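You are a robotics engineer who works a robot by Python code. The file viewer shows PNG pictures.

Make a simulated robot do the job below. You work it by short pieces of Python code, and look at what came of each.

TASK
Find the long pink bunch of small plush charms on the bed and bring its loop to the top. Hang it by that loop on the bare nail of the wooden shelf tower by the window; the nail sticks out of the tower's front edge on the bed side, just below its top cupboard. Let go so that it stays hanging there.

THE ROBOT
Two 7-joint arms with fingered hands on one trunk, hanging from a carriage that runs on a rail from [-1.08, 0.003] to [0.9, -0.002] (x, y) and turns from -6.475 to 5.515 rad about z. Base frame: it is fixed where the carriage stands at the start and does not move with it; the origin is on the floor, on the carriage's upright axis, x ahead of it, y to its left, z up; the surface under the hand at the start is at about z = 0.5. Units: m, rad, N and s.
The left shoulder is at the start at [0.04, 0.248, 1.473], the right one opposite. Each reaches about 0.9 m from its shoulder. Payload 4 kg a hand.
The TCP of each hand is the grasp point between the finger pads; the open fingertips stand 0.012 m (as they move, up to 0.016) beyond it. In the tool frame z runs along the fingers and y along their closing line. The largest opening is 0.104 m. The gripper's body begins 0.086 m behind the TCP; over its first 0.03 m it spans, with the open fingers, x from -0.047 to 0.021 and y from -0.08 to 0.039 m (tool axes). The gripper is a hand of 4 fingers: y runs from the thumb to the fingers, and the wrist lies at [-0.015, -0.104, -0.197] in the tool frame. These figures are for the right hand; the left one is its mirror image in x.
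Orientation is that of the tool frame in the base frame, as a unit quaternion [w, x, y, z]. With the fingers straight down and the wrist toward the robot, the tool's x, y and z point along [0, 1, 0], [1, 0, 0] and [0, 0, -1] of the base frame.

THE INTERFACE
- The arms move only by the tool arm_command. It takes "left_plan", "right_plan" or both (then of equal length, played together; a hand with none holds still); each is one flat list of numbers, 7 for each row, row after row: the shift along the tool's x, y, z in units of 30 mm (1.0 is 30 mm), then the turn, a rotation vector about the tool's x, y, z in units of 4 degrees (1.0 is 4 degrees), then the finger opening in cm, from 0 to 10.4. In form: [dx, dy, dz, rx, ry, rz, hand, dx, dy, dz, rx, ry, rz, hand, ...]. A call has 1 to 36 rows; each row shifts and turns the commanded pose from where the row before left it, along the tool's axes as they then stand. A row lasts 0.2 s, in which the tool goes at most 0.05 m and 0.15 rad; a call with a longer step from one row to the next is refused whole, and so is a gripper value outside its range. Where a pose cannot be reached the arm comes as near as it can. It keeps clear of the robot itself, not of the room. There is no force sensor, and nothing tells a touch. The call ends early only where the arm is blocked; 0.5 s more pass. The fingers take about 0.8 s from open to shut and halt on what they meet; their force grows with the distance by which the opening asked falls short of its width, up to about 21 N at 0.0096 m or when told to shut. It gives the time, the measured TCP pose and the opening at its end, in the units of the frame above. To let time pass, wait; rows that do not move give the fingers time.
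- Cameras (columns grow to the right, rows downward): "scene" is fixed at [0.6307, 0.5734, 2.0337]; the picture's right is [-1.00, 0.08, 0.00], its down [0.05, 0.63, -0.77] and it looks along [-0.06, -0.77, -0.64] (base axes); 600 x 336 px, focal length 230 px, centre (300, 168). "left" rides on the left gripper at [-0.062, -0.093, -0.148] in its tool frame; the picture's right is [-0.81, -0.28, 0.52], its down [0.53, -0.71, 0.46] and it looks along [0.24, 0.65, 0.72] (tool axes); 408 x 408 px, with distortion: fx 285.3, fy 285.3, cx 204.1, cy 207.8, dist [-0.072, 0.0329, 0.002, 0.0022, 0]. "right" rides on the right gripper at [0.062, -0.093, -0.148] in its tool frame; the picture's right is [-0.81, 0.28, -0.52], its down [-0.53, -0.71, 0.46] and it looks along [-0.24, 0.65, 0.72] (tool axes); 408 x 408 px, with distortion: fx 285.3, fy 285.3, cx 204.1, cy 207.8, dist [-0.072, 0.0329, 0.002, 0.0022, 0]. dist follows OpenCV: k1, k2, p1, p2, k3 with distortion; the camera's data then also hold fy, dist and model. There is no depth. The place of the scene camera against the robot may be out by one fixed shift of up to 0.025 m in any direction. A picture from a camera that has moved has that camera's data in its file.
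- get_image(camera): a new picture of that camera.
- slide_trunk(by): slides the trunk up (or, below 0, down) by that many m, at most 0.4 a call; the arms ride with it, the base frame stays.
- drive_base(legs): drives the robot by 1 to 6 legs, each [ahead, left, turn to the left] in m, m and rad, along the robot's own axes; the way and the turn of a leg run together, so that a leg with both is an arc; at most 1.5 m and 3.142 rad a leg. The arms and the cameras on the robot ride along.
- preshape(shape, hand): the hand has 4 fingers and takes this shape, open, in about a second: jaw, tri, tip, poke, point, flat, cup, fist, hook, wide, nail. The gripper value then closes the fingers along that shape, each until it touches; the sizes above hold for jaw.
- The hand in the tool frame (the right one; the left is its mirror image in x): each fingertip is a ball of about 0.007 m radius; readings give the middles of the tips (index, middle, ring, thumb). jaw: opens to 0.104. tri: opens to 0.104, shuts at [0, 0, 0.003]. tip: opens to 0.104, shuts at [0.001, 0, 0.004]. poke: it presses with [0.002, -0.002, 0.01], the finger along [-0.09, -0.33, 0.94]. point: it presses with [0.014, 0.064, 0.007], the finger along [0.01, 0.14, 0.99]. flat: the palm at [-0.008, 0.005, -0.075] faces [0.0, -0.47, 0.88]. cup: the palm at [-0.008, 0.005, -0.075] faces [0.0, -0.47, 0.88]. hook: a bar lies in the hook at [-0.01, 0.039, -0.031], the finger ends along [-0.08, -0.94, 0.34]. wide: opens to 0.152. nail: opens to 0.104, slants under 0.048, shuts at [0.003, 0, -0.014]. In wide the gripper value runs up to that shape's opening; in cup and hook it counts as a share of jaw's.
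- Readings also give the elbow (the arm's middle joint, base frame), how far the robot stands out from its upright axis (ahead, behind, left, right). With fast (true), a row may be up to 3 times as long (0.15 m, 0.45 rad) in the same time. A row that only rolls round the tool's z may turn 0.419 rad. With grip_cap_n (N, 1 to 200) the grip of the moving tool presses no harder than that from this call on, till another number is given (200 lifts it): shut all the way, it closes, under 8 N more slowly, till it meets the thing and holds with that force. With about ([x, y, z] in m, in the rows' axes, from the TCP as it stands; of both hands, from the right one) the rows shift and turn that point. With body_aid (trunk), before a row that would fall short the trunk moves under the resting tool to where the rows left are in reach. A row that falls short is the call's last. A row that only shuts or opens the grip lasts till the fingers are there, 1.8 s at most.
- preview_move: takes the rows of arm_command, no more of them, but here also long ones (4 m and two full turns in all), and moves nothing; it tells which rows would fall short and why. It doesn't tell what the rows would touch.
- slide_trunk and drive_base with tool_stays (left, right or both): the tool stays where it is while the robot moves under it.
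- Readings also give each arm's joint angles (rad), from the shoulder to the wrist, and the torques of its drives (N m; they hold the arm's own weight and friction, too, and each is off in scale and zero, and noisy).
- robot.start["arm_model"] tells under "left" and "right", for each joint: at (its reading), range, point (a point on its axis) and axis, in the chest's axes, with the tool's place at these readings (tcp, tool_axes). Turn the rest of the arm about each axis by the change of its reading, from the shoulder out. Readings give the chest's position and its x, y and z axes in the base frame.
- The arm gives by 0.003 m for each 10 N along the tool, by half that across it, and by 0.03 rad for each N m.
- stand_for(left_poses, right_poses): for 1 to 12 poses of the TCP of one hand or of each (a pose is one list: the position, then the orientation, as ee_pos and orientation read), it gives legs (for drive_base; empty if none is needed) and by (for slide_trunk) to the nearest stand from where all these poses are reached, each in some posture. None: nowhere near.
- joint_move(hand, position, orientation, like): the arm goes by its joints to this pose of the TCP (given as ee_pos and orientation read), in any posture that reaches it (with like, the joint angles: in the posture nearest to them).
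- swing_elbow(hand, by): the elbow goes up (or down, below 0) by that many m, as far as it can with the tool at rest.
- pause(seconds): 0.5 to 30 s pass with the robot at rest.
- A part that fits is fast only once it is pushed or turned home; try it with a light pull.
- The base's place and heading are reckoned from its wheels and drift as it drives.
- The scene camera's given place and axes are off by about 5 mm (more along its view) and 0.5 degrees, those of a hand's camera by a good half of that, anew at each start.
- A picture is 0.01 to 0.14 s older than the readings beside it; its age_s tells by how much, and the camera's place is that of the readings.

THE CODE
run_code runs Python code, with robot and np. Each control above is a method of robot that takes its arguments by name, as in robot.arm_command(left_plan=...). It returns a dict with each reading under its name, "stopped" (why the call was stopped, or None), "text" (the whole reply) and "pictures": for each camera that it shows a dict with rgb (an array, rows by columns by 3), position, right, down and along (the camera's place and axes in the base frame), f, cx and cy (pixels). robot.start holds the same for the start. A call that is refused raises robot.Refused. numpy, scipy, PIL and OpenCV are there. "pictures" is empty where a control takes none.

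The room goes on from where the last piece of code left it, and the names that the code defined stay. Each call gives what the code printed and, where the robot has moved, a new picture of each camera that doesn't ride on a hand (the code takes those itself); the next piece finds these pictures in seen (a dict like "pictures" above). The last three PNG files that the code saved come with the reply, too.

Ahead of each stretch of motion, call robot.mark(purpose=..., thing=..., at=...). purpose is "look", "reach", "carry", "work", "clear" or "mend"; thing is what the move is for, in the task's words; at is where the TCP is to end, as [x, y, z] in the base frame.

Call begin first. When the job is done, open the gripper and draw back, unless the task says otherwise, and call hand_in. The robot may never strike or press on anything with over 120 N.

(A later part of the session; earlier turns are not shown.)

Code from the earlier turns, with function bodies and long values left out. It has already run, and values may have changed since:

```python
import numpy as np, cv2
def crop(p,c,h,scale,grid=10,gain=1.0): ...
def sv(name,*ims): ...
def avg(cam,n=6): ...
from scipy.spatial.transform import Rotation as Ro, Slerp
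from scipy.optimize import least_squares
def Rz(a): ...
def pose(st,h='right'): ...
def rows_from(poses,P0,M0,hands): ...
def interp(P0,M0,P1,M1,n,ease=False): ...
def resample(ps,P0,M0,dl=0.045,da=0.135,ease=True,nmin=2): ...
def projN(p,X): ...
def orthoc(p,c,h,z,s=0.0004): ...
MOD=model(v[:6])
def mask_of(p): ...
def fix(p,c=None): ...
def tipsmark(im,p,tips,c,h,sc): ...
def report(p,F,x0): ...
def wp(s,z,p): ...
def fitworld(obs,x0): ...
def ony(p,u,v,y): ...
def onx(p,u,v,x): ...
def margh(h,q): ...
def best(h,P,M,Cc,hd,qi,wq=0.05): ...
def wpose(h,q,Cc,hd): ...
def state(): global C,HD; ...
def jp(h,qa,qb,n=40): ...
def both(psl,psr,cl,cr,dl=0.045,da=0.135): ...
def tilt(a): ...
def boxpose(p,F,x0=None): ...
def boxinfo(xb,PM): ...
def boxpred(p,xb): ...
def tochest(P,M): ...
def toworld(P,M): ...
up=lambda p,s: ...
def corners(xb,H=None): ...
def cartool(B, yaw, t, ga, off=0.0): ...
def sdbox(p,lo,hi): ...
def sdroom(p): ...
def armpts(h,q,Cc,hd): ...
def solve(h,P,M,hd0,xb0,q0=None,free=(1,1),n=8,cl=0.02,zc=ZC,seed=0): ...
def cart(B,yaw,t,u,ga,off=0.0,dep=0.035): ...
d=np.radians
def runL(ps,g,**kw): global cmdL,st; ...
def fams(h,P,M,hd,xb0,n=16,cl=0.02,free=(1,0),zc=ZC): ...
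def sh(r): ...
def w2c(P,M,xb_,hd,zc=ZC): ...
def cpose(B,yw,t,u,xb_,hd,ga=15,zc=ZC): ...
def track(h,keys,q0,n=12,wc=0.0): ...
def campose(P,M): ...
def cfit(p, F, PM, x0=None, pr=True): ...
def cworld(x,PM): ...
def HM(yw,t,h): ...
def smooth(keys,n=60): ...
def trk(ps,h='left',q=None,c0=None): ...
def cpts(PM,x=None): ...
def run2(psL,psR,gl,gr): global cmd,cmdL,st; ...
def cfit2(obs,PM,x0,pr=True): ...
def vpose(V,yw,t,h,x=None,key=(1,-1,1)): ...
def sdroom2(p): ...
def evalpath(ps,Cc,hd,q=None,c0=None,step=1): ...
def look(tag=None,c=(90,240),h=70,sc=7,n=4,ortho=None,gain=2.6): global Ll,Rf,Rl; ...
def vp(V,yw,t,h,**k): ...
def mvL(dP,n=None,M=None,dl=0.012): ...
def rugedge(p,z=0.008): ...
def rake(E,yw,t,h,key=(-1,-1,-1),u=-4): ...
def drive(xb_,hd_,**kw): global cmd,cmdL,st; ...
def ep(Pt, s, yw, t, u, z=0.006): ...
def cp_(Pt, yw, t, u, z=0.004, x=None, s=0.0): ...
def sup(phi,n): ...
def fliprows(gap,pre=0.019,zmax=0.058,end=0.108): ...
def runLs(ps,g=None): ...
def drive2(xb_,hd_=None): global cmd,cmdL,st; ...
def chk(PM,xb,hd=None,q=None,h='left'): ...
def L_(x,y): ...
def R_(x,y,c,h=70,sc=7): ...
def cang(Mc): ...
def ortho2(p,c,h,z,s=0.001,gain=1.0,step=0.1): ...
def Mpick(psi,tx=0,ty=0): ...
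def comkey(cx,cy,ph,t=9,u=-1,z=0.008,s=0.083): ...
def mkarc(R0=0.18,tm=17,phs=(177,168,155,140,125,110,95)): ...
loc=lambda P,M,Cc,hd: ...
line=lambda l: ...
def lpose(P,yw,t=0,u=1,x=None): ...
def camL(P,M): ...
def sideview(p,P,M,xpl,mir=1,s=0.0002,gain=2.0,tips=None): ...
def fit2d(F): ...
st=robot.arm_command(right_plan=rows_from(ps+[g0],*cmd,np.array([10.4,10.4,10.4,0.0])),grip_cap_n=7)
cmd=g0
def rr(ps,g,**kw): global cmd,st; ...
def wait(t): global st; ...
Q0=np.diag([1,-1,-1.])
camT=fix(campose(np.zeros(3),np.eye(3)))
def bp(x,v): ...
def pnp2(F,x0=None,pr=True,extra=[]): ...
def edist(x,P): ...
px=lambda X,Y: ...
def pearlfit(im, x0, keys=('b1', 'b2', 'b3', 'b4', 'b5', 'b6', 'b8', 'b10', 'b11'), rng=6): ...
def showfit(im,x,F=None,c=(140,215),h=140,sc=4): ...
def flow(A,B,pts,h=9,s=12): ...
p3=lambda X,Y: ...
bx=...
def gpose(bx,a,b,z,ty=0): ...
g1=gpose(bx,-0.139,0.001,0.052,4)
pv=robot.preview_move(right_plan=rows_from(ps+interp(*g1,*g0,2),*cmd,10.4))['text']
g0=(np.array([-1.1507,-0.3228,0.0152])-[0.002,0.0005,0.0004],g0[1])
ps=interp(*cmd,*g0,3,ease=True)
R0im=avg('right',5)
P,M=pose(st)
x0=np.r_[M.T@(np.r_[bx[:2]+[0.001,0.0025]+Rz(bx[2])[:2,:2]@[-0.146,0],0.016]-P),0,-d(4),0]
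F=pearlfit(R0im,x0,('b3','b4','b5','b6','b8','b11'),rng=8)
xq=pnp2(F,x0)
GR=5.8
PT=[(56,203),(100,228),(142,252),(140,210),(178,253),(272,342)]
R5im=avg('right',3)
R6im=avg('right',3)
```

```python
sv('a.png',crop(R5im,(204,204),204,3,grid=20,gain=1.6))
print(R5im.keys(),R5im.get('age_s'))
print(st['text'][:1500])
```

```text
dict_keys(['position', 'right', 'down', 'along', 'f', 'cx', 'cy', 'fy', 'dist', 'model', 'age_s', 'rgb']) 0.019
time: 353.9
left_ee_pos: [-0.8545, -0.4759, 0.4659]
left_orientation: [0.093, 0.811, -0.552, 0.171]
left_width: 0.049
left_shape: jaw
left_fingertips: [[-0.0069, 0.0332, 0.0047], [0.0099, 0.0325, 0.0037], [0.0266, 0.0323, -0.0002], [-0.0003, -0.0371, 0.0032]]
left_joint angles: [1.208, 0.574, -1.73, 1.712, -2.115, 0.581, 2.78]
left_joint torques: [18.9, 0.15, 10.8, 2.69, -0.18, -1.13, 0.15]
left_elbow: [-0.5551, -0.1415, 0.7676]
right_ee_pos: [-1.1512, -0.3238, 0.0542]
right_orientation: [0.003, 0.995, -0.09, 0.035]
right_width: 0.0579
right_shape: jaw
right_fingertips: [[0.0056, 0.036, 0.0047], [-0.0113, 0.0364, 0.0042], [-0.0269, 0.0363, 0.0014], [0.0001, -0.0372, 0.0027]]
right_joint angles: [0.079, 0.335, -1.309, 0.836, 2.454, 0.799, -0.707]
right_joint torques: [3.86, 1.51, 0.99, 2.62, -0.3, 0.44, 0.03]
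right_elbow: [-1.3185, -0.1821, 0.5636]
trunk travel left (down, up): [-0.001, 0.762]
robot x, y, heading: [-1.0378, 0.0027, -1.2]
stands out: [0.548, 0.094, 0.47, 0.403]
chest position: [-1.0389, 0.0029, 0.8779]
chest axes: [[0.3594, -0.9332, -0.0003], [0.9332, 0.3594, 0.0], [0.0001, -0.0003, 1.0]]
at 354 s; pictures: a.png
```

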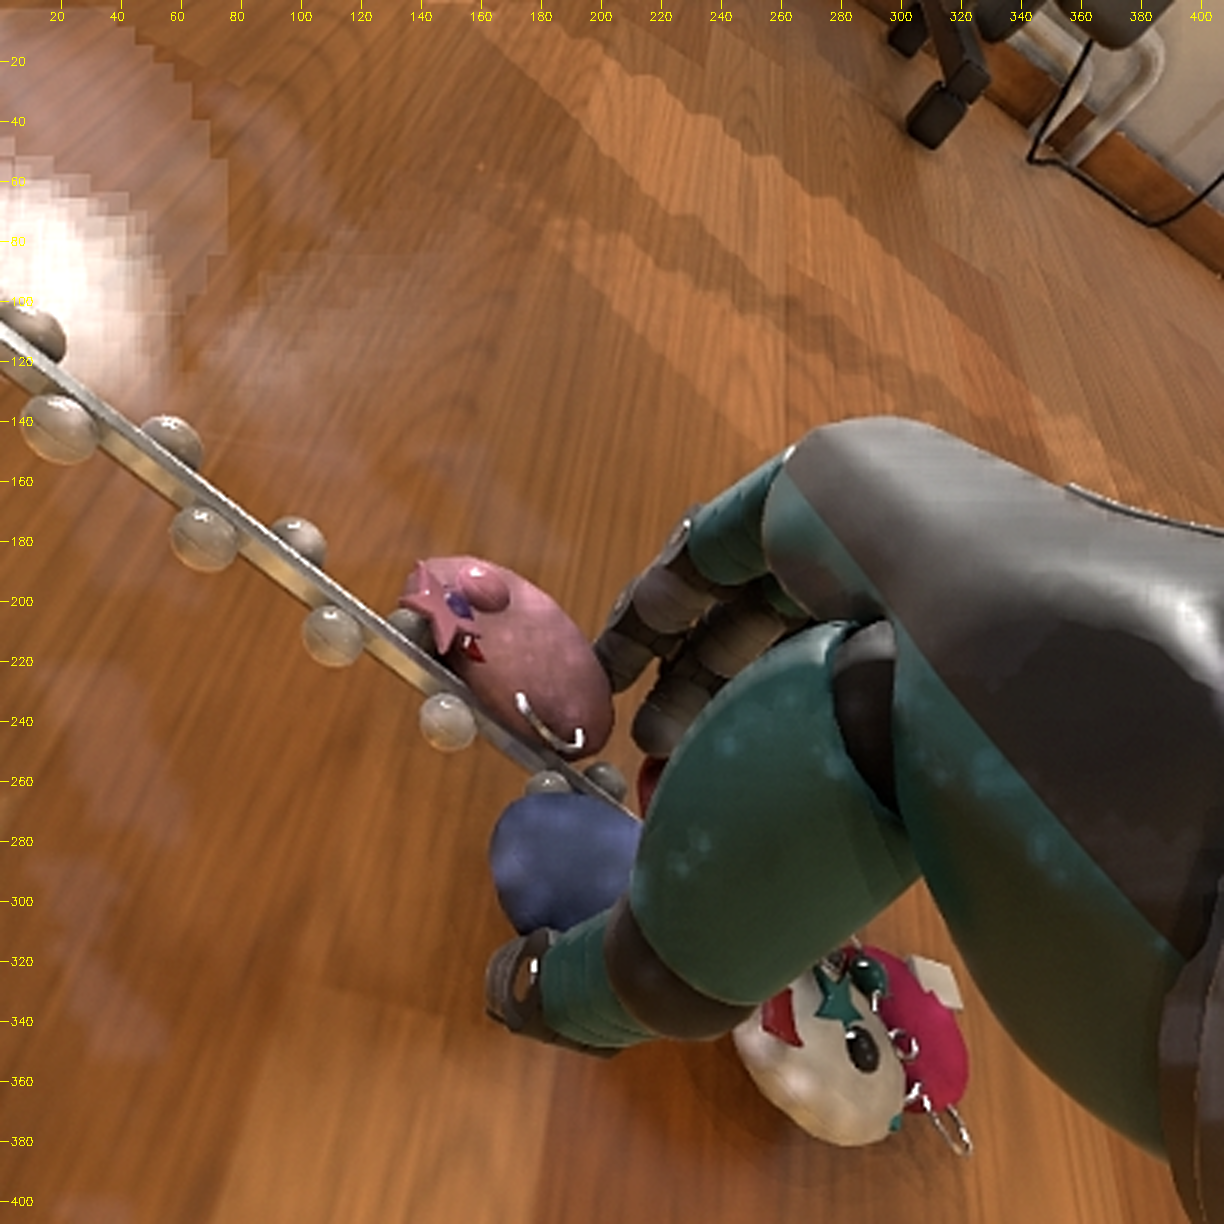

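```python
F5=dict(b2=p3(60,430),b4=p3(205,539),b6=p3(334,636),b8=p3(448,722),b3=p3(170,448),b5=p3(297,546),b11=p3(604,785),b10=p3(548,795))
x5=pnp2(F5,np.array([-0.007,0,0.005,0,0.2,0]));F=pearlfit(R5im,x5,('b2','b3','b4','b5','b6','b8','b11'),rng=2);x5=pnp2(F,x5)
for t_ in [[0.0061,0.0365,0.004],[-0.0107,0.0285,0.0025],[-0.0271,0.0393,0.0009],[-0.0011,-0.0379,0.0027]]: print('  ',*edist(x5,t_))
def ellout(x,k,cam,PM=None,ax=np.array([0.0285,0.021,0.014])):
    Rm=Ro.from_rotvec(x[3:]).as_matrix()@Q0;c=bp(x,MOD[k])
    if PM is not None: Rm=PM[1]@Rm;c=PM[0]+PM[1]@c
    o=(Rm.T@(cam['position']-c))/ax;n=o/np.linalg.norm(o);h=1/np.linalg.norm(o);r=np.sqrt(1-h*h);e1=np.cross(n,[1,0,0.1]);e1/=np.linalg.norm(e1);e2=np.cross(n,e1)
    th=np.linspace(0,2*np.pi,40);return projN(cam,c+((n*h+r*(np.cos(th)[:,None]*e1+np.sin(th)[:,None]*e2))*ax)@Rm.T)
def showfit2(im,x,tips,c=(204,260),h=150,sc=4):
    o=showfit(im,x,None,c,h,sc);tr=lambda uv:((uv-(np.array(c)-h-0.5))*sc).astype(np.int32)
    for k in('pink','blue','red','white','mag'):
        for uv in tr(ellout(x,k,camT)): cv2.circle(o,tuple(uv.tolist()),1,(255,255,0),-1)
    for t_ in tips:
        uv=projN(camT,np.array([t_]))[0];cv2.circle(o,tuple(tr(uv).tolist()),int(sc*285*0.007/np.linalg.norm(np.array(t_)-camT['position'])),(0,255,255),1)
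    return o
sv('a.png',showfit2(R5im,x5,[[0.0061,0.0365,0.004],[-0.0107,0.0285,0.0025],[-0.0271,0.0393,0.0009],[-0.0011,-0.0379,0.0027]]))
sv('b.png',showfit2(R0im,xq,[[0.0063,0.0427,0.0043],[-0.0109,0.0382,0.0039],[-0.028,0.0408,-0.0002],[-0.0002,-0.0458,0.0045]]))
```

```text
t [-5.2  3.5  5.9] rot [17.9 11.4 -2.5] sd [0.1 0.3 0.4] [0.8 0.3 0.3] rms 0.61 apex [155.4   1.6 -27.2]
t [-5.4  2.4  5.3] rot [18.6 12.3 -2.9] sd [0.1 0.3 0.4] [0.9 0.3 0.3] rms 0.67 apex [154.7   0.  -30.3]
   [-135.   -32.8    9.8] [-3.9 29.4 18.3 69.9]
   [-151.   -23.4   12. ] [ 6.7 19.5  4.  51.9]
   [-166.8  -31.8   20.3] [25.3 32.1  3.3 48.2]
   [-140.7   38.6  -11.5] [39.5 -3.8 46.8 49.6]
at 354 s; pictures: a.png, b.png
```

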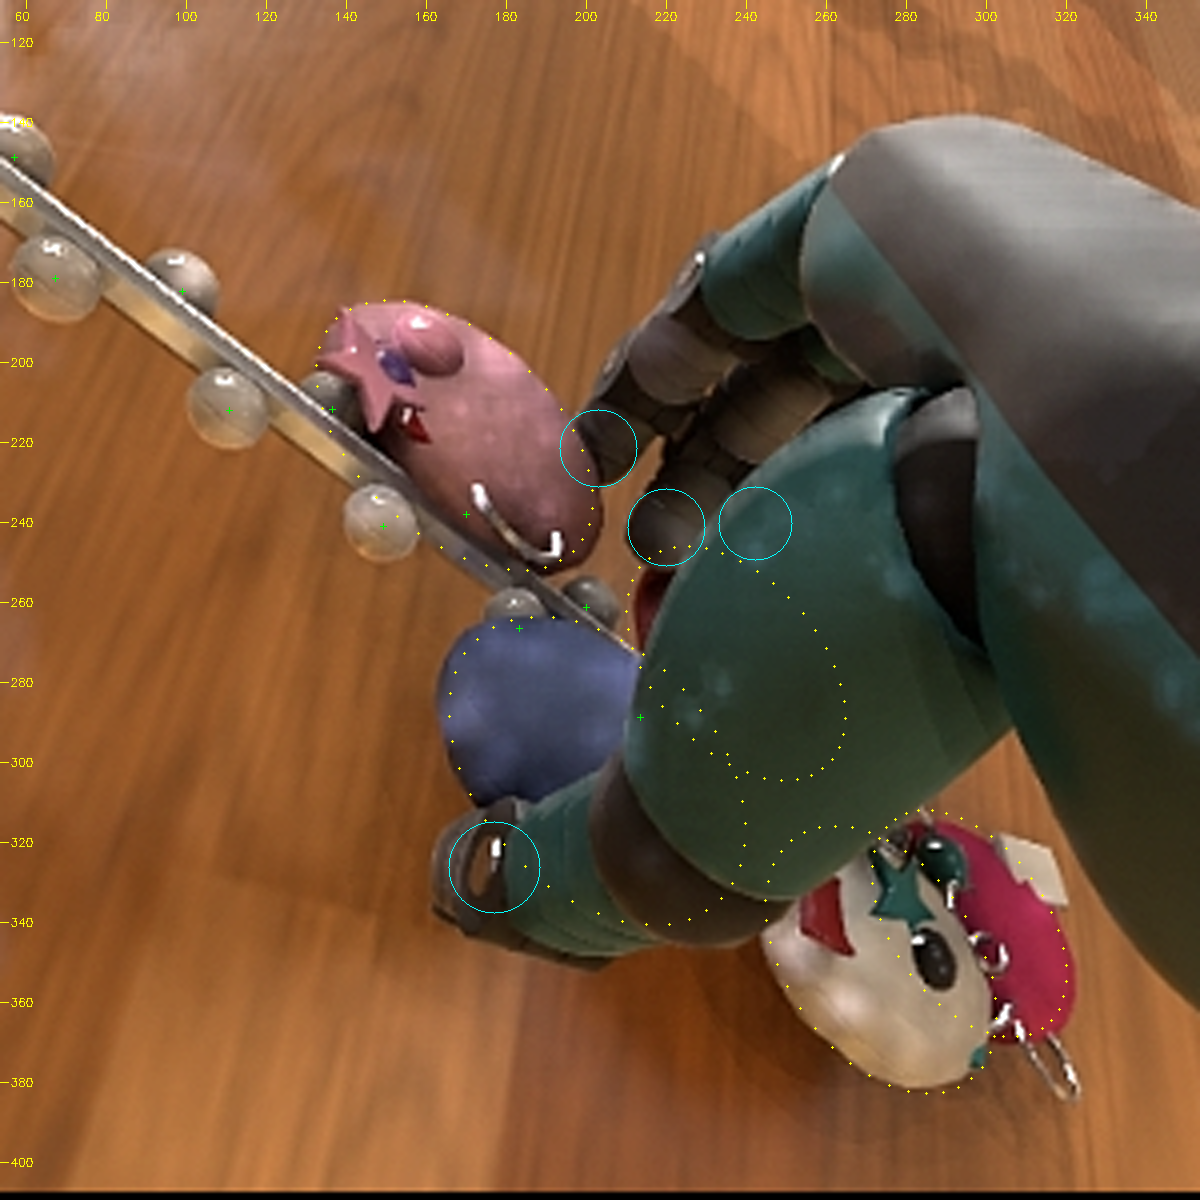

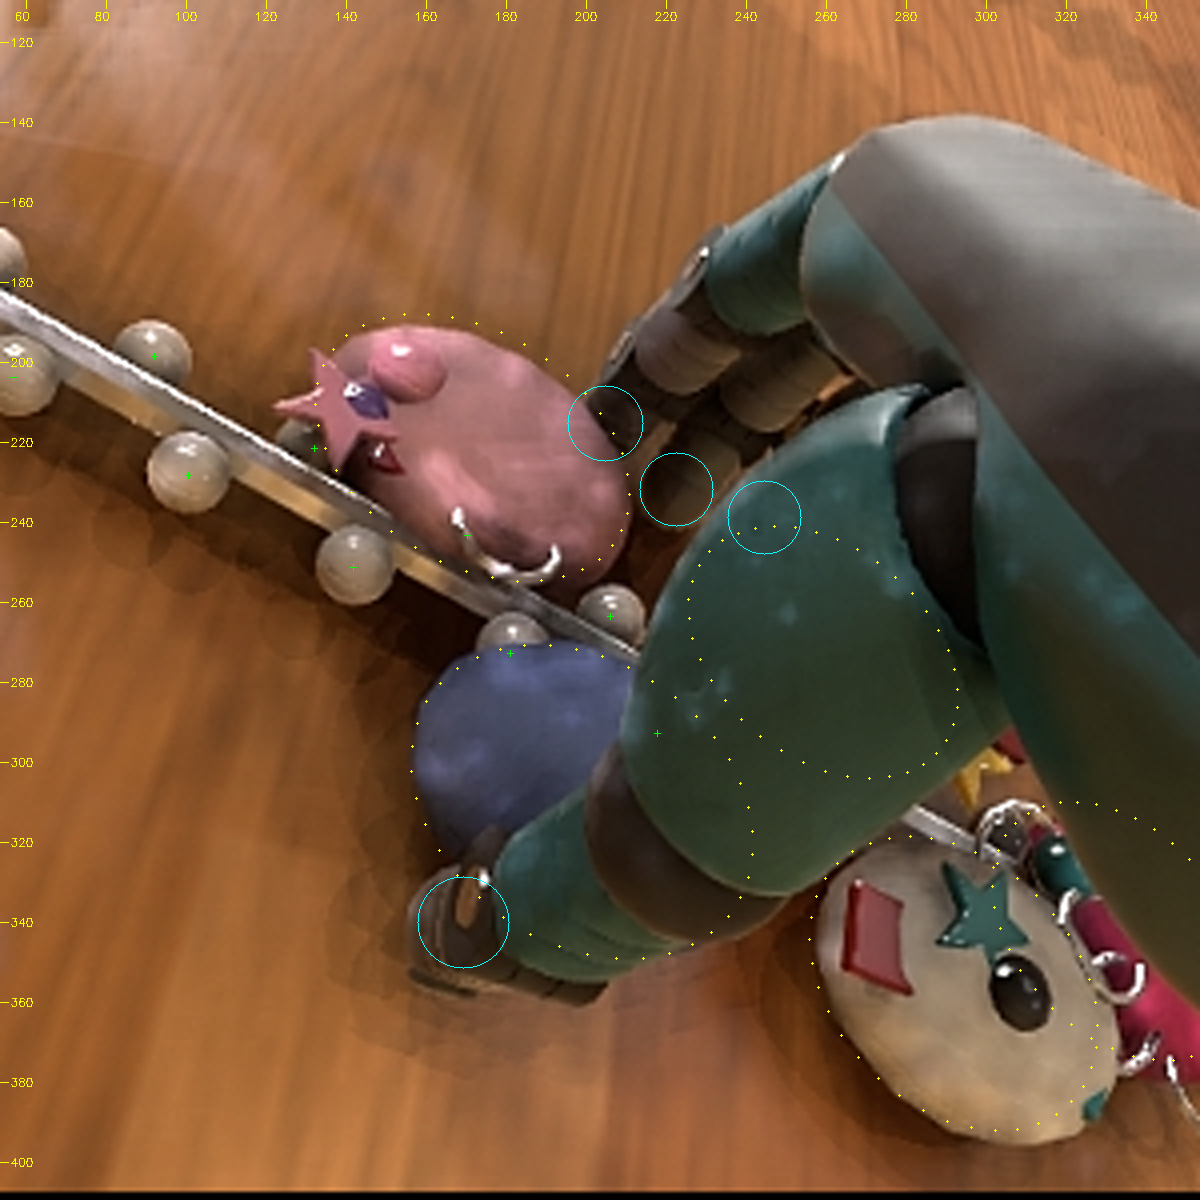

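```python
Rl=avg('right',5);P,M=pose(st)
x0=np.array([0.003,0,0.037,0,-0.07,0]);F=pearlfit(Rl,x0,('b3','b4','b5','b6','b8','b11'),rng=8);xq=pnp2(F,x0)
def floorfit(im,F,z=0.0158):
    p=fix(im);ks=list(F)
    def f(x): return (projN(p,np.array([np.r_[x[:2]+Rz(x[2])[:2,:2]@MOD[k][:2],z-0.0005] for k in ks]))-np.array([F[k] for k in ks])).ravel()
    s=least_squares(f,bx);print('origin',s.x[:2].round(4),'psi %.1f'%np.degrees(s.x[2]),'rms %.2f'%np.std(s.fun));return s.x
bx=floorfit(Rl,F);sv('a.png',showfit(Rl,xq,F,c=(140,250)))
g0=gpose(bx,-0.139,0.001,0.0125,7);print(g0[0])
for xb,hd in((-1.038,-1.2),(-0.99,-1.15),(-0.99,-1.05),(-0.97,-1.1)):
    Cc=np.array([xb,0.003,0.878]);q_,e=best('right',*g0,Cc,hd,[0.1,0.1,-1.4,0.4,2.25,0.6,-0.4],wq=0.1)
    qL,eL=best('left',*pose(st,'left'),Cc,hd,st['left_joint angles'],wq=0.3);_,_,A,r=armpts('left',qL,Cc,hd)
    print(xb,hd,q_.round(2),'%.2f'%e,'left',qL.round(2),'%.2f cl %.3f'%(eL,(sdroom2(A)-r).min()))
```

```text
t [ 0.4 -2.1 37.2] rot [-5.4 -3.3 -2.7] sd [0.2 0.5 1.1] [2.6 0.8 0.3] rms 0.43 apex [163.9  -9.4  46.9]
origin [-1.0038 -0.3426] psi -8.0 rms 0.67
[-1.1413 -0.3223  0.0125]
-1.038 -1.2 [ 0.16  0.04 -1.44  0.22  2.16  0.58 -0.23] 0.45 left [ 1.01  0.57 -1.49  1.71 -2.15  0.71  2.64] 0.01 cl 0.076
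-0.99 -1.15 [ 0.1   0.18 -1.44  0.35  2.15  0.61 -0.17] 0.05 left [ 0.94  0.4  -1.43  1.65 -2.25  0.8   2.66] 0.01 cl 0.046
-0.99 -1.05 [ 0.05  0.23 -1.4   0.42  2.19  0.66 -0.15] 0.02 left [ 1.04  0.29 -1.55  1.56 -2.15  0.74  2.63] 0.01 cl 0.068
-0.97 -1.1 [ 0.07  0.24 -1.43  0.4   2.15  0.64 -0.12] 0.02 left [ 0.95  0.3  -1.45  1.6  -2.26  0.81  2.66] 0.01 cl 0.042
at 354 s; pictures: a.png
```

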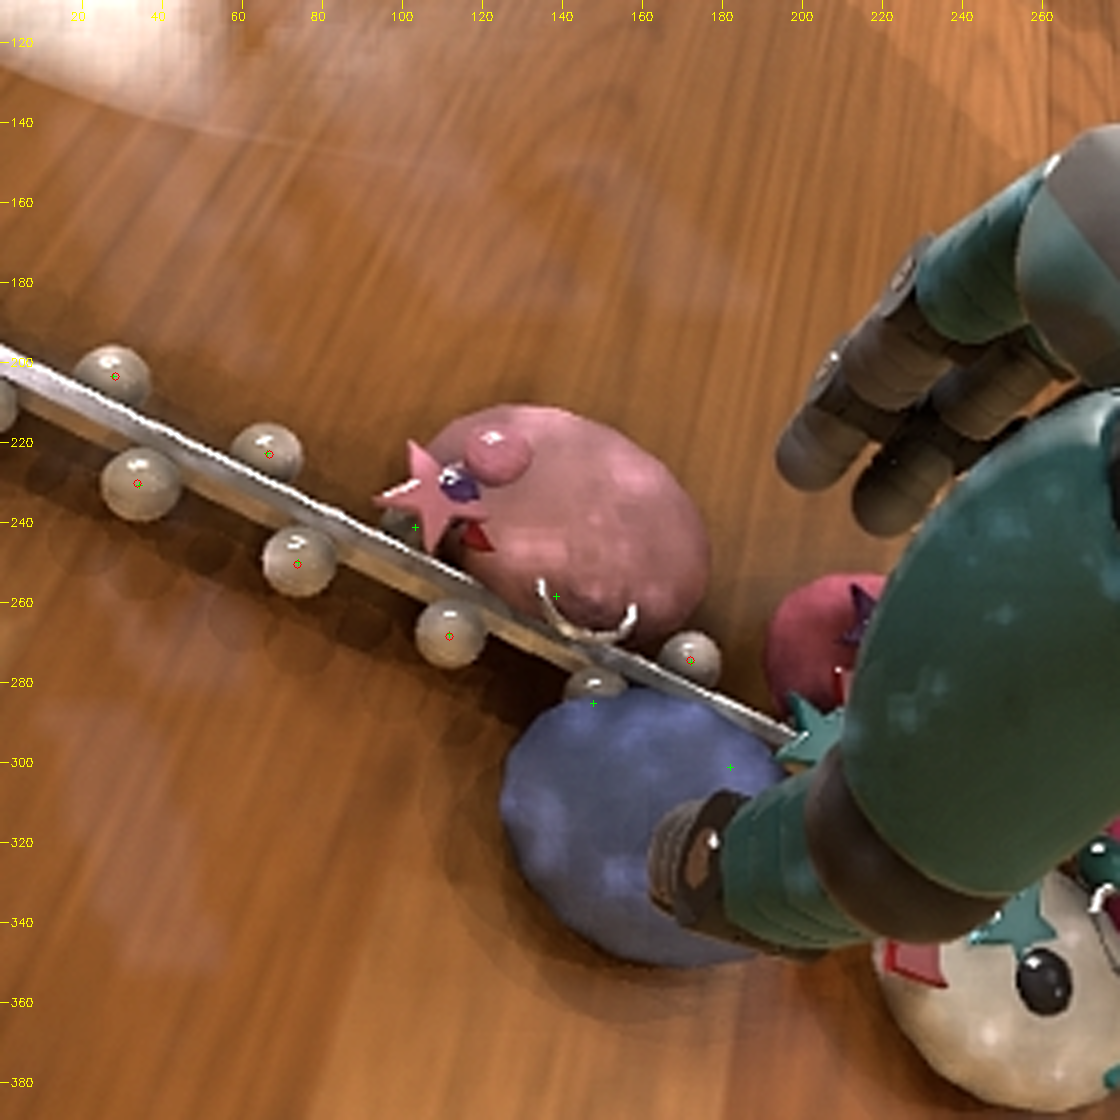

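```python
robot.mark(purpose='mend',thing='bunch of plush charms (stand closer to reach under its rims)',at=[-1.151,-0.324,0.054])
x_,y_,h0=st['robot x, y, heading'];hd_=-1.05;dx=-1.0-x_
st=robot.drive_base(legs=[[0,0,hd_-h0],[dx*np.cos(hd_),-dx*np.sin(hd_),0]],tool_stays='both');state()
cmdL=pose(st,'left');cmd=pose(st,'right');print(st['stopped'],st['robot x, y, heading'],cmd[0],cmdL[0],st['left_elbow'],st['right_joint angles'],st['left_joint angles'])
Rl=avg('right',5);F=pearlfit(Rl,xq,('b3','b4','b5','b6','b8','b11'),rng=8);xq=pnp2(F,xq);bx=floorfit(Rl,F);sv('a.png',showfit(Rl,xq,F,c=(140,250)))
g0=gpose(bx,-0.139,0.001,0.0125,7);g1=gpose(bx,-0.139,0.001,0.048,7);print(g0[0])
print(robot.preview_move(right_plan=rows_from([g1,g0],*cmd,10.4))['text'][:300])
```

```text
None [-1.0016, 0.0057, -1.054] [-1.1539 -0.3235  0.0521] [-0.8587 -0.476   0.4662] [-0.5631, -0.1326, 0.76] [-0.035, 0.454, -1.25, 0.916, 2.423, 0.831, -0.562] [1.208, 0.3, -1.738, 1.564, -2.061, 0.607, 2.721]
t [ 1.7 -1.8 38.5] rot [-8.8 -3.  -3. ] sd [0.2 0.5 1.1] [3.1 0.8 0.3] rms 0.16 apex [165.2  -9.8  47.6]
origin [-1.0028 -0.3411] psi -7.7 rms 0.49
[-1.1404 -0.3214  0.0125]
every row is in reach
right fingertips at the last pose, as now bent (base frame): [[-1.137, -0.357, 0.01], [-1.154, -0.354, 0.008], [-1.17, -0.352, 0.009], [-1.133, -0.283, 0.011]]
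at 357 s; pictures: scene, a.png
```

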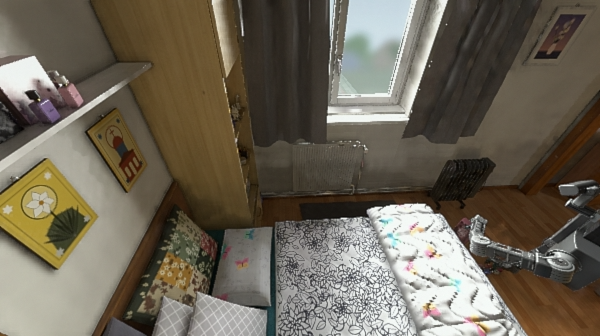

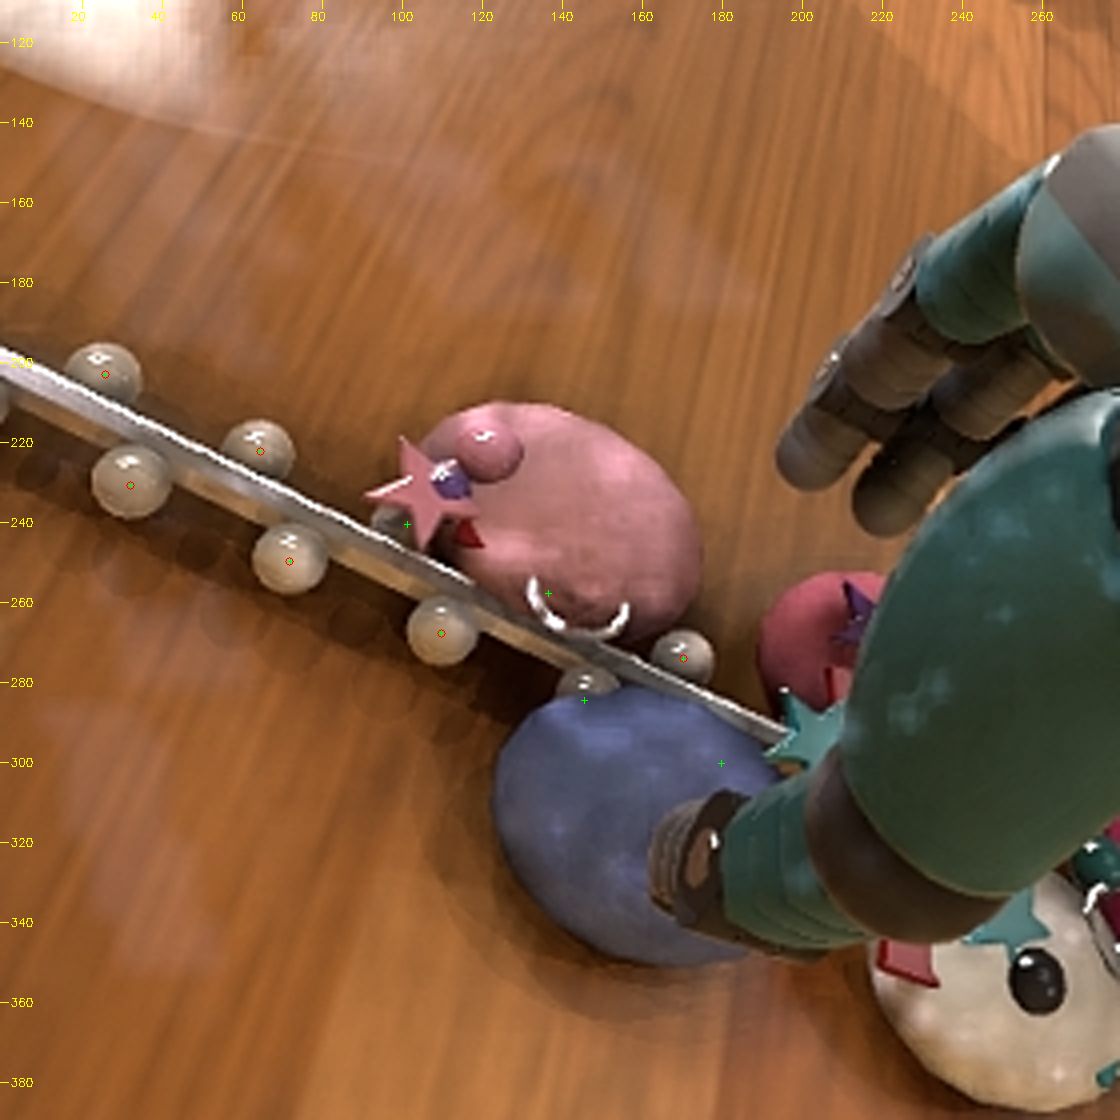

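```python
g0=gpose(bx,-0.139,0.001,0.013,7);g1=gpose(bx,-0.139,0.001,0.048,7)
robot.mark(purpose='mend',thing='bunch of plush charms (grip it under its rims)',at=g0[0].round(3).tolist())
ps=interp(*cmd,*g1,3,ease=True)+interp(*g1,*g0,4,ease=True)
rr(ps,10.4)
P,M=pose(st);print([(P+M@t_).round(4).tolist() for t_ in st['right_fingertips']])
Rl=avg('right',4);x0=np.r_[M.T@(np.r_[bx[:2]+Rz(bx[2])[:2,:2]@[-0.146,0],0.0158]-P),0,-d(7),0]
F=pearlfit(Rl,x0,('b3','b4','b5','b6','b8','b11'),rng=6);xq=pnp2(F,x0);floorfit(Rl,F);sv('a.png',showfit2(Rl,x0,st['right_fingertips']))
for t_ in st['right_fingertips']: print('  ',*edist(x0,t_))
```

```text
None [-1.138  -0.32    0.0136] err [0.0024 0.0014 0.0006] [ 0.35 -0.03  0.06] q [0.047, 0.211, -1.319, 0.424, 2.155, 0.654, -0.209] 
 tips [[0.0063, 0.0571, 0.0029], [-0.0109, 0.0585, 0.0043], [-0.0266, 0.06, 0.0001], [-0.0002, -0.0591, 0.0013]] w 0.1026 t 359.2
[[-1.1391, -0.3775, 0.0111], [-1.156, -0.3766, 0.0076], [-1.1722, -0.3759, 0.0099], [-1.1301, -0.2614, 0.0127]]
t [-9.8  2.9 -1.9] rot [-6.2 -6.5 -0.4] sd [0.2 0.5 0.8] [1.9 0.6 0.3] rms 0.23 apex [153.1   2.6  16.5]
origin [-1.0051 -0.3405] psi -7.8 rms 0.47
   [-130.2  -54.4   -4.3] [ 7.1 50.6 30.8 86.8]
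   [-147.1  -55.8   -7.8] [17.1 50.3 19.8 76.3]
   [-163.2  -57.3   -5.6] [28.7 52.4 12.  67.7]
   [-136.8   61.8   -3.5] [59.5 13.5 68.  60.9]
at 359 s; pictures: scene, a.png
```

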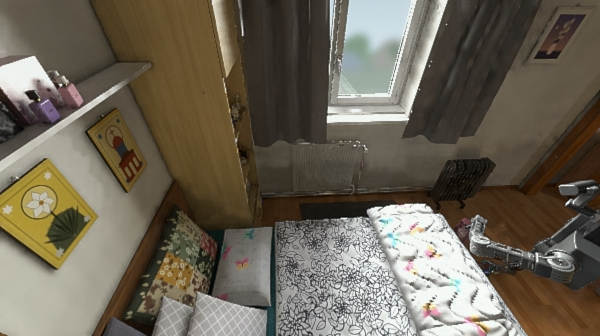

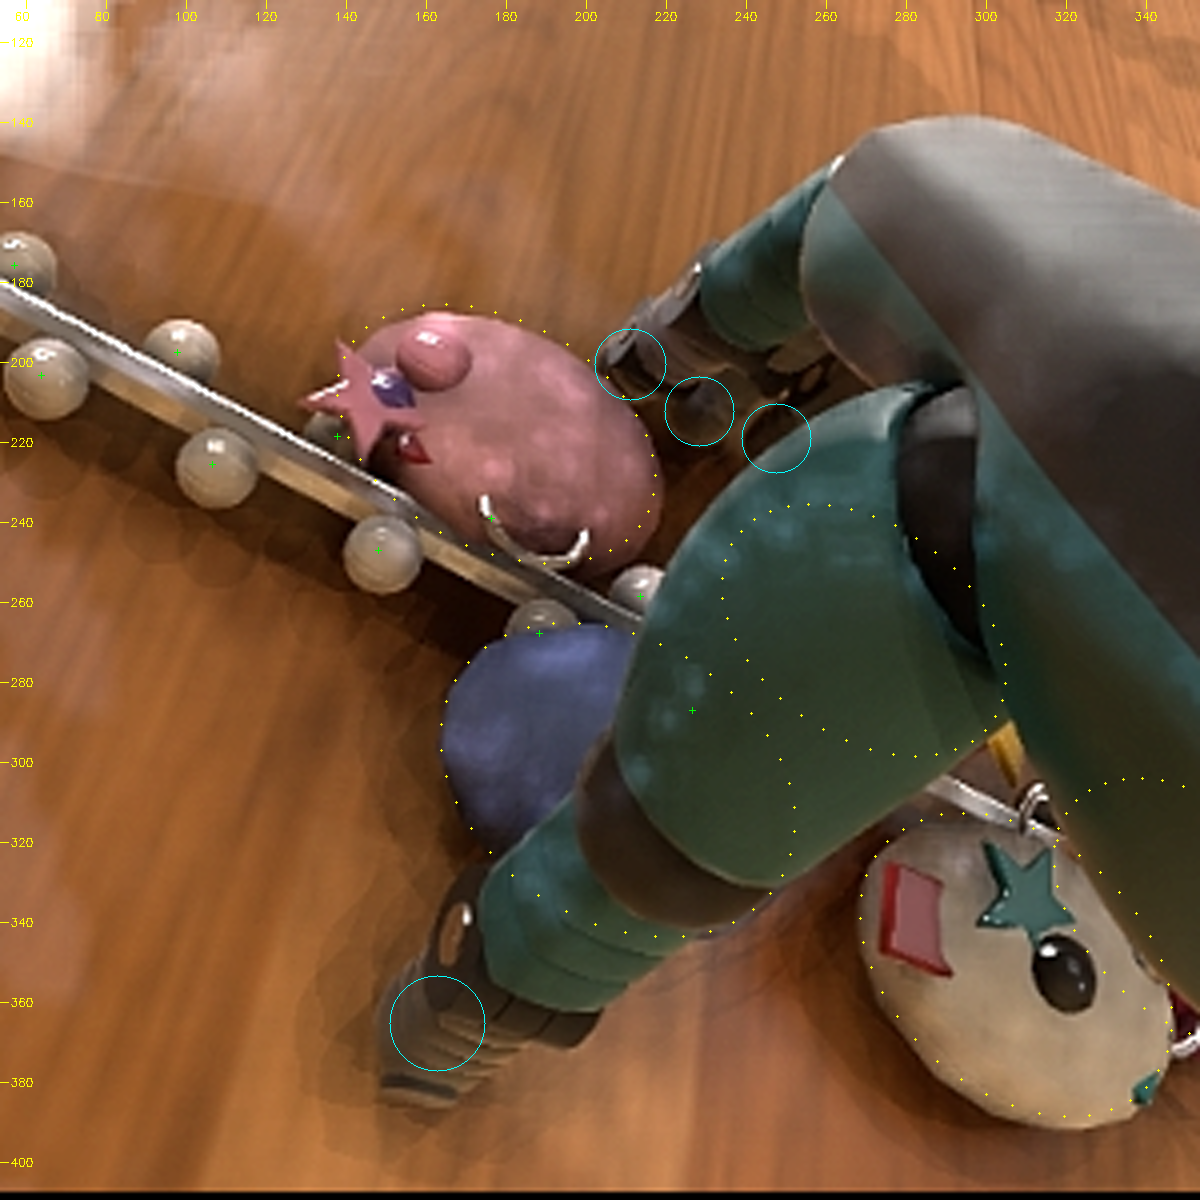

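```python
k=(cmd[0]+[-0.003,-0.002,-0.0005],cmd[1])
rr([k,k],np.array([10.4,0.0]))
seq=[avg('right',1)]
for i in range(3):
    wait(0.8);seq.append(avg('right',1))
ims=[crop(s_,(204,240),168,2.5,grid=40,gain=1.6) if False else cv2.resize(np.clip(s_['rgb'][60:408]*1.6,0,255).astype(np.uint8),None,fx=2,fy=2,interpolation=cv2.INTER_CUBIC) for s_ in seq]
sv('a.png',np.vstack([np.hstack(ims[:2]),np.hstack(ims[2:])]))
```

```text
None [-1.141  -0.3218  0.0128] err [0.0024 0.0016 0.0003] [ 0.35 -0.03  0.06] q [0.047, 0.215, -1.321, 0.417, 2.149, 0.649, -0.199] 
 tips [[0.0063, 0.0571, 0.0029], [-0.0111, 0.0303, 0.0047], [-0.0277, 0.0441, 0.0004], [-0.0003, -0.0483, 0.0025]] w 0.0771 t 361.4
tips [[0.0059, 0.0558, 0.0039], [-0.0115, 0.0112, 0.0042], [-0.0277, 0.0441, 0.0004], [-0.0002, -0.0463, 0.0033]] w 0.0649 t 363.0
tips [[0.0049, 0.0437, 0.0058], [-0.0114, 0.0088, 0.0038], [-0.027, 0.0375, 0.0], [0.0012, -0.038, 0.0042]] w 0.0554 t 363.8
tips [[0.0058, 0.0406, 0.0053], [-0.0141, 0.0047, 0.0038], [-0.0269, 0.0332, 0.0003], [0.0004, -0.0349, 0.0022]] w 0.0418 t 364.6
at 365 s; pictures: scene, a.png
```

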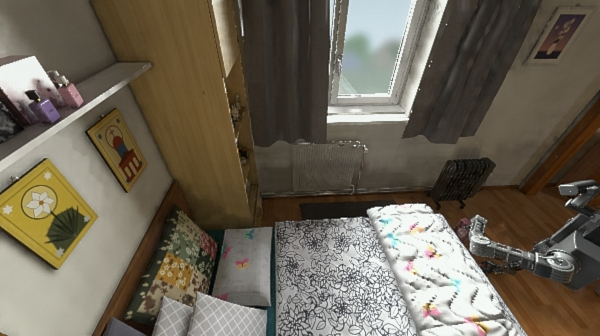

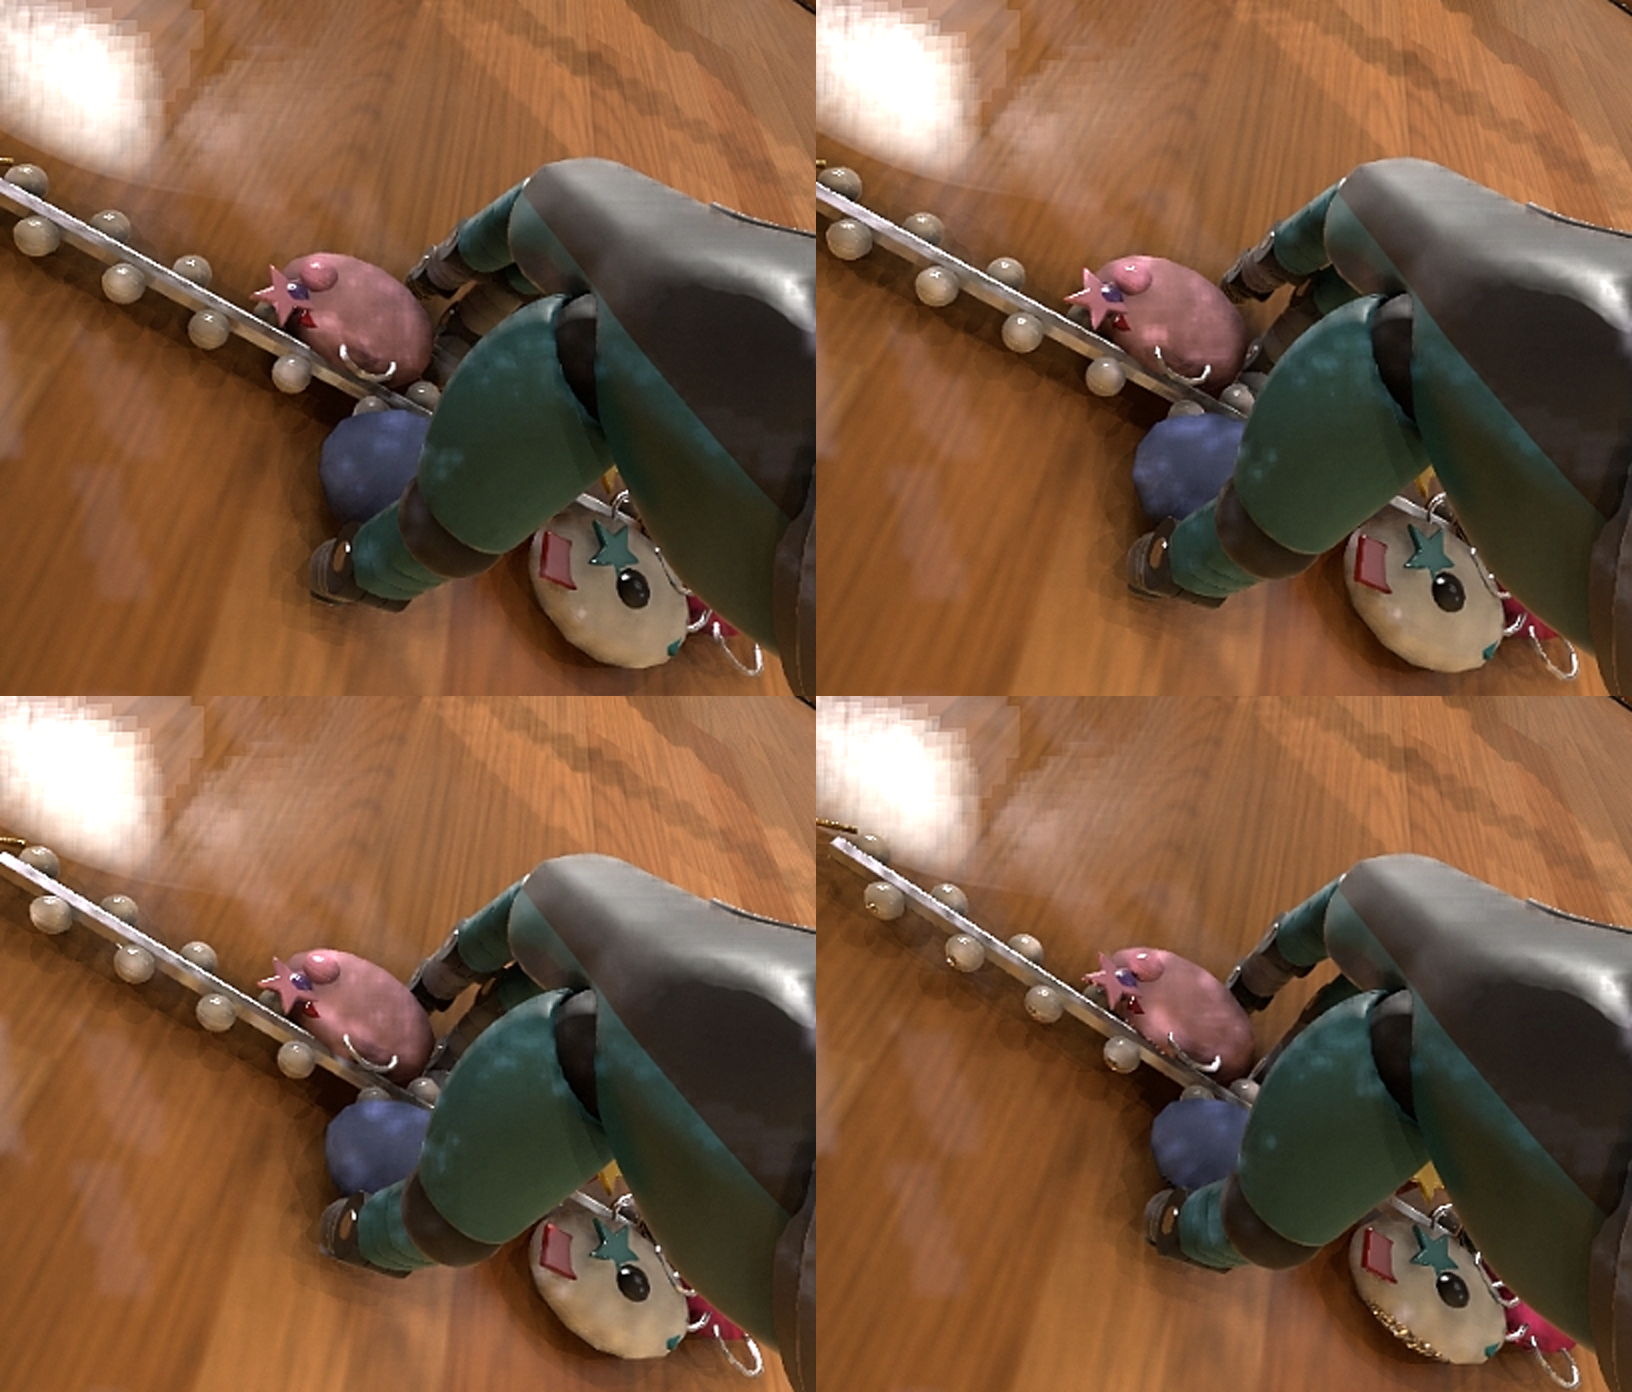

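```python
def trackpose(im,x0,keys=('b2','b3','b4','b5','b6','b8'),rng=7):
    F=pearlfit(im,x0,keys,rng=rng);x=pnp2(F,x0,pr=False);F=pearlfit(im,x,keys,rng=2);return pnp2(F,x)
x_=xq
for s_ in seq: x_=trackpose(s_,x_)
seq=[]
for i in range(4):
    wait(1.0);seq.append(avg('right',1));x_=trackpose(seq[-1],x_)
for t_ in st['right_fingertips']: print('  ',*edist(x_,t_))
def quad(seq,r0=60):
    ims=[cv2.resize(np.clip(s_['rgb'][r0:408]*1.6,0,255).astype(np.uint8),None,fx=2,fy=2,interpolation=cv2.INTER_CUBIC) for s_ in seq]
    return np.vstack([np.hstack(ims[:2]),np.hstack(ims[2:])])
sv('a.png',quad(seq));sv('b.png',showfit2(seq[-1],x_,st['right_fingertips']))
```

```text
t [-7.2  0.2 -5.1] rot [-4.1 -7.5  1. ] sd [0.3 1.4 2.6] [1.6 1.2 0.6] rms 0.16 apex [155.4   3.7  16.1]
t [-7.3  0.3 -2.6] rot [-6.3 -6.3  0.3] sd [0.2 1.4 2.6] [1.7 1.2 0.6] rms 0.16 apex [155.7   2.   15.3]
t [ -4.7  -0.2 -22.1] rot [-12.9 -15.   -0.4] sd [0.4 1.6 2.7] [1.6 1.1 0.6] rms 1.84 apex [153.8   3.4  20.2]
t [-9.6  6.7 -7.4] rot [-81.5   2.9  -4.1] sd [0.1 0.7 1. ] [1.  0.7 0.2] rms 1.73 apex [153.9  -6.6  -6.1]
tips [[0.0056, 0.04, 0.0045], [-0.0117, 0.0048, 0.0036], [-0.0275, 0.032, 0.0008], [0.0001, -0.033, 0.0027]] w 0.0403 t 365.6
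t [-8.  -0.6 -8.3] rot [-101.9   -3.    -0.8] sd [0.2 0.7 1. ] [0.8 0.6 0.3] rms 1.84 apex [155.8   3.8  -2.1]
tips [[0.0065, 0.0383, 0.0059], [-0.0111, 0.0037, 0.0047], [-0.0275, 0.032, 0.0008], [0.0001, -0.033, 0.0027]] w 0.0391 t 366.6
t [-7.4 -3.  -9.5] rot [-103.7   -5.6   -1.1] sd [0.2 0.7 1. ] [0.8 0.6 0.3] rms 1.95 apex [156.    6.4   1.2]
tips [[0.0065, 0.0383, 0.0059], [-0.0111, 0.0037, 0.0047], [-0.0275, 0.032, 0.0008], [0.0001, -0.033, 0.0027]] w 0.0391 t 367.6
t [ -7.4  -1.3 -10. ] rot [-99.6  -4.2  -1.9] sd [0.2 0.7 1. ] [0.8 0.6 0.3] rms 1.69 apex [156.2   3.8   0.4]
tips [[0.0065, 0.0383, 0.0059], [-0.0111, 0.0037, 0.0047], [-0.0275, 0.032, 0.0008], [0.0001, -0.033, 0.0027]] w 0.0391 t 368.6
t [ -7.   -3.9 -10.7] rot [-103.4   -6.4   -1.2] sd [0.2 0.7 1.1] [0.8 0.6 0.3] rms 1.94 apex [156.2   6.7   1.6]
   [-128.6   24.6  -36.4] [35.9 18.4 52.7 67.1]
   [-148.4   17.    -3.9] [ 22.7 -16.4  23.6  38.9]
   [-163.2   21.2  -33.1] [44.8 13.2 32.8 36.1]
   [-139.8    5.6   31.7] [23.7 14.2 32.9 56.4]
at 369 s; pictures: scene, a.png, b.png
```

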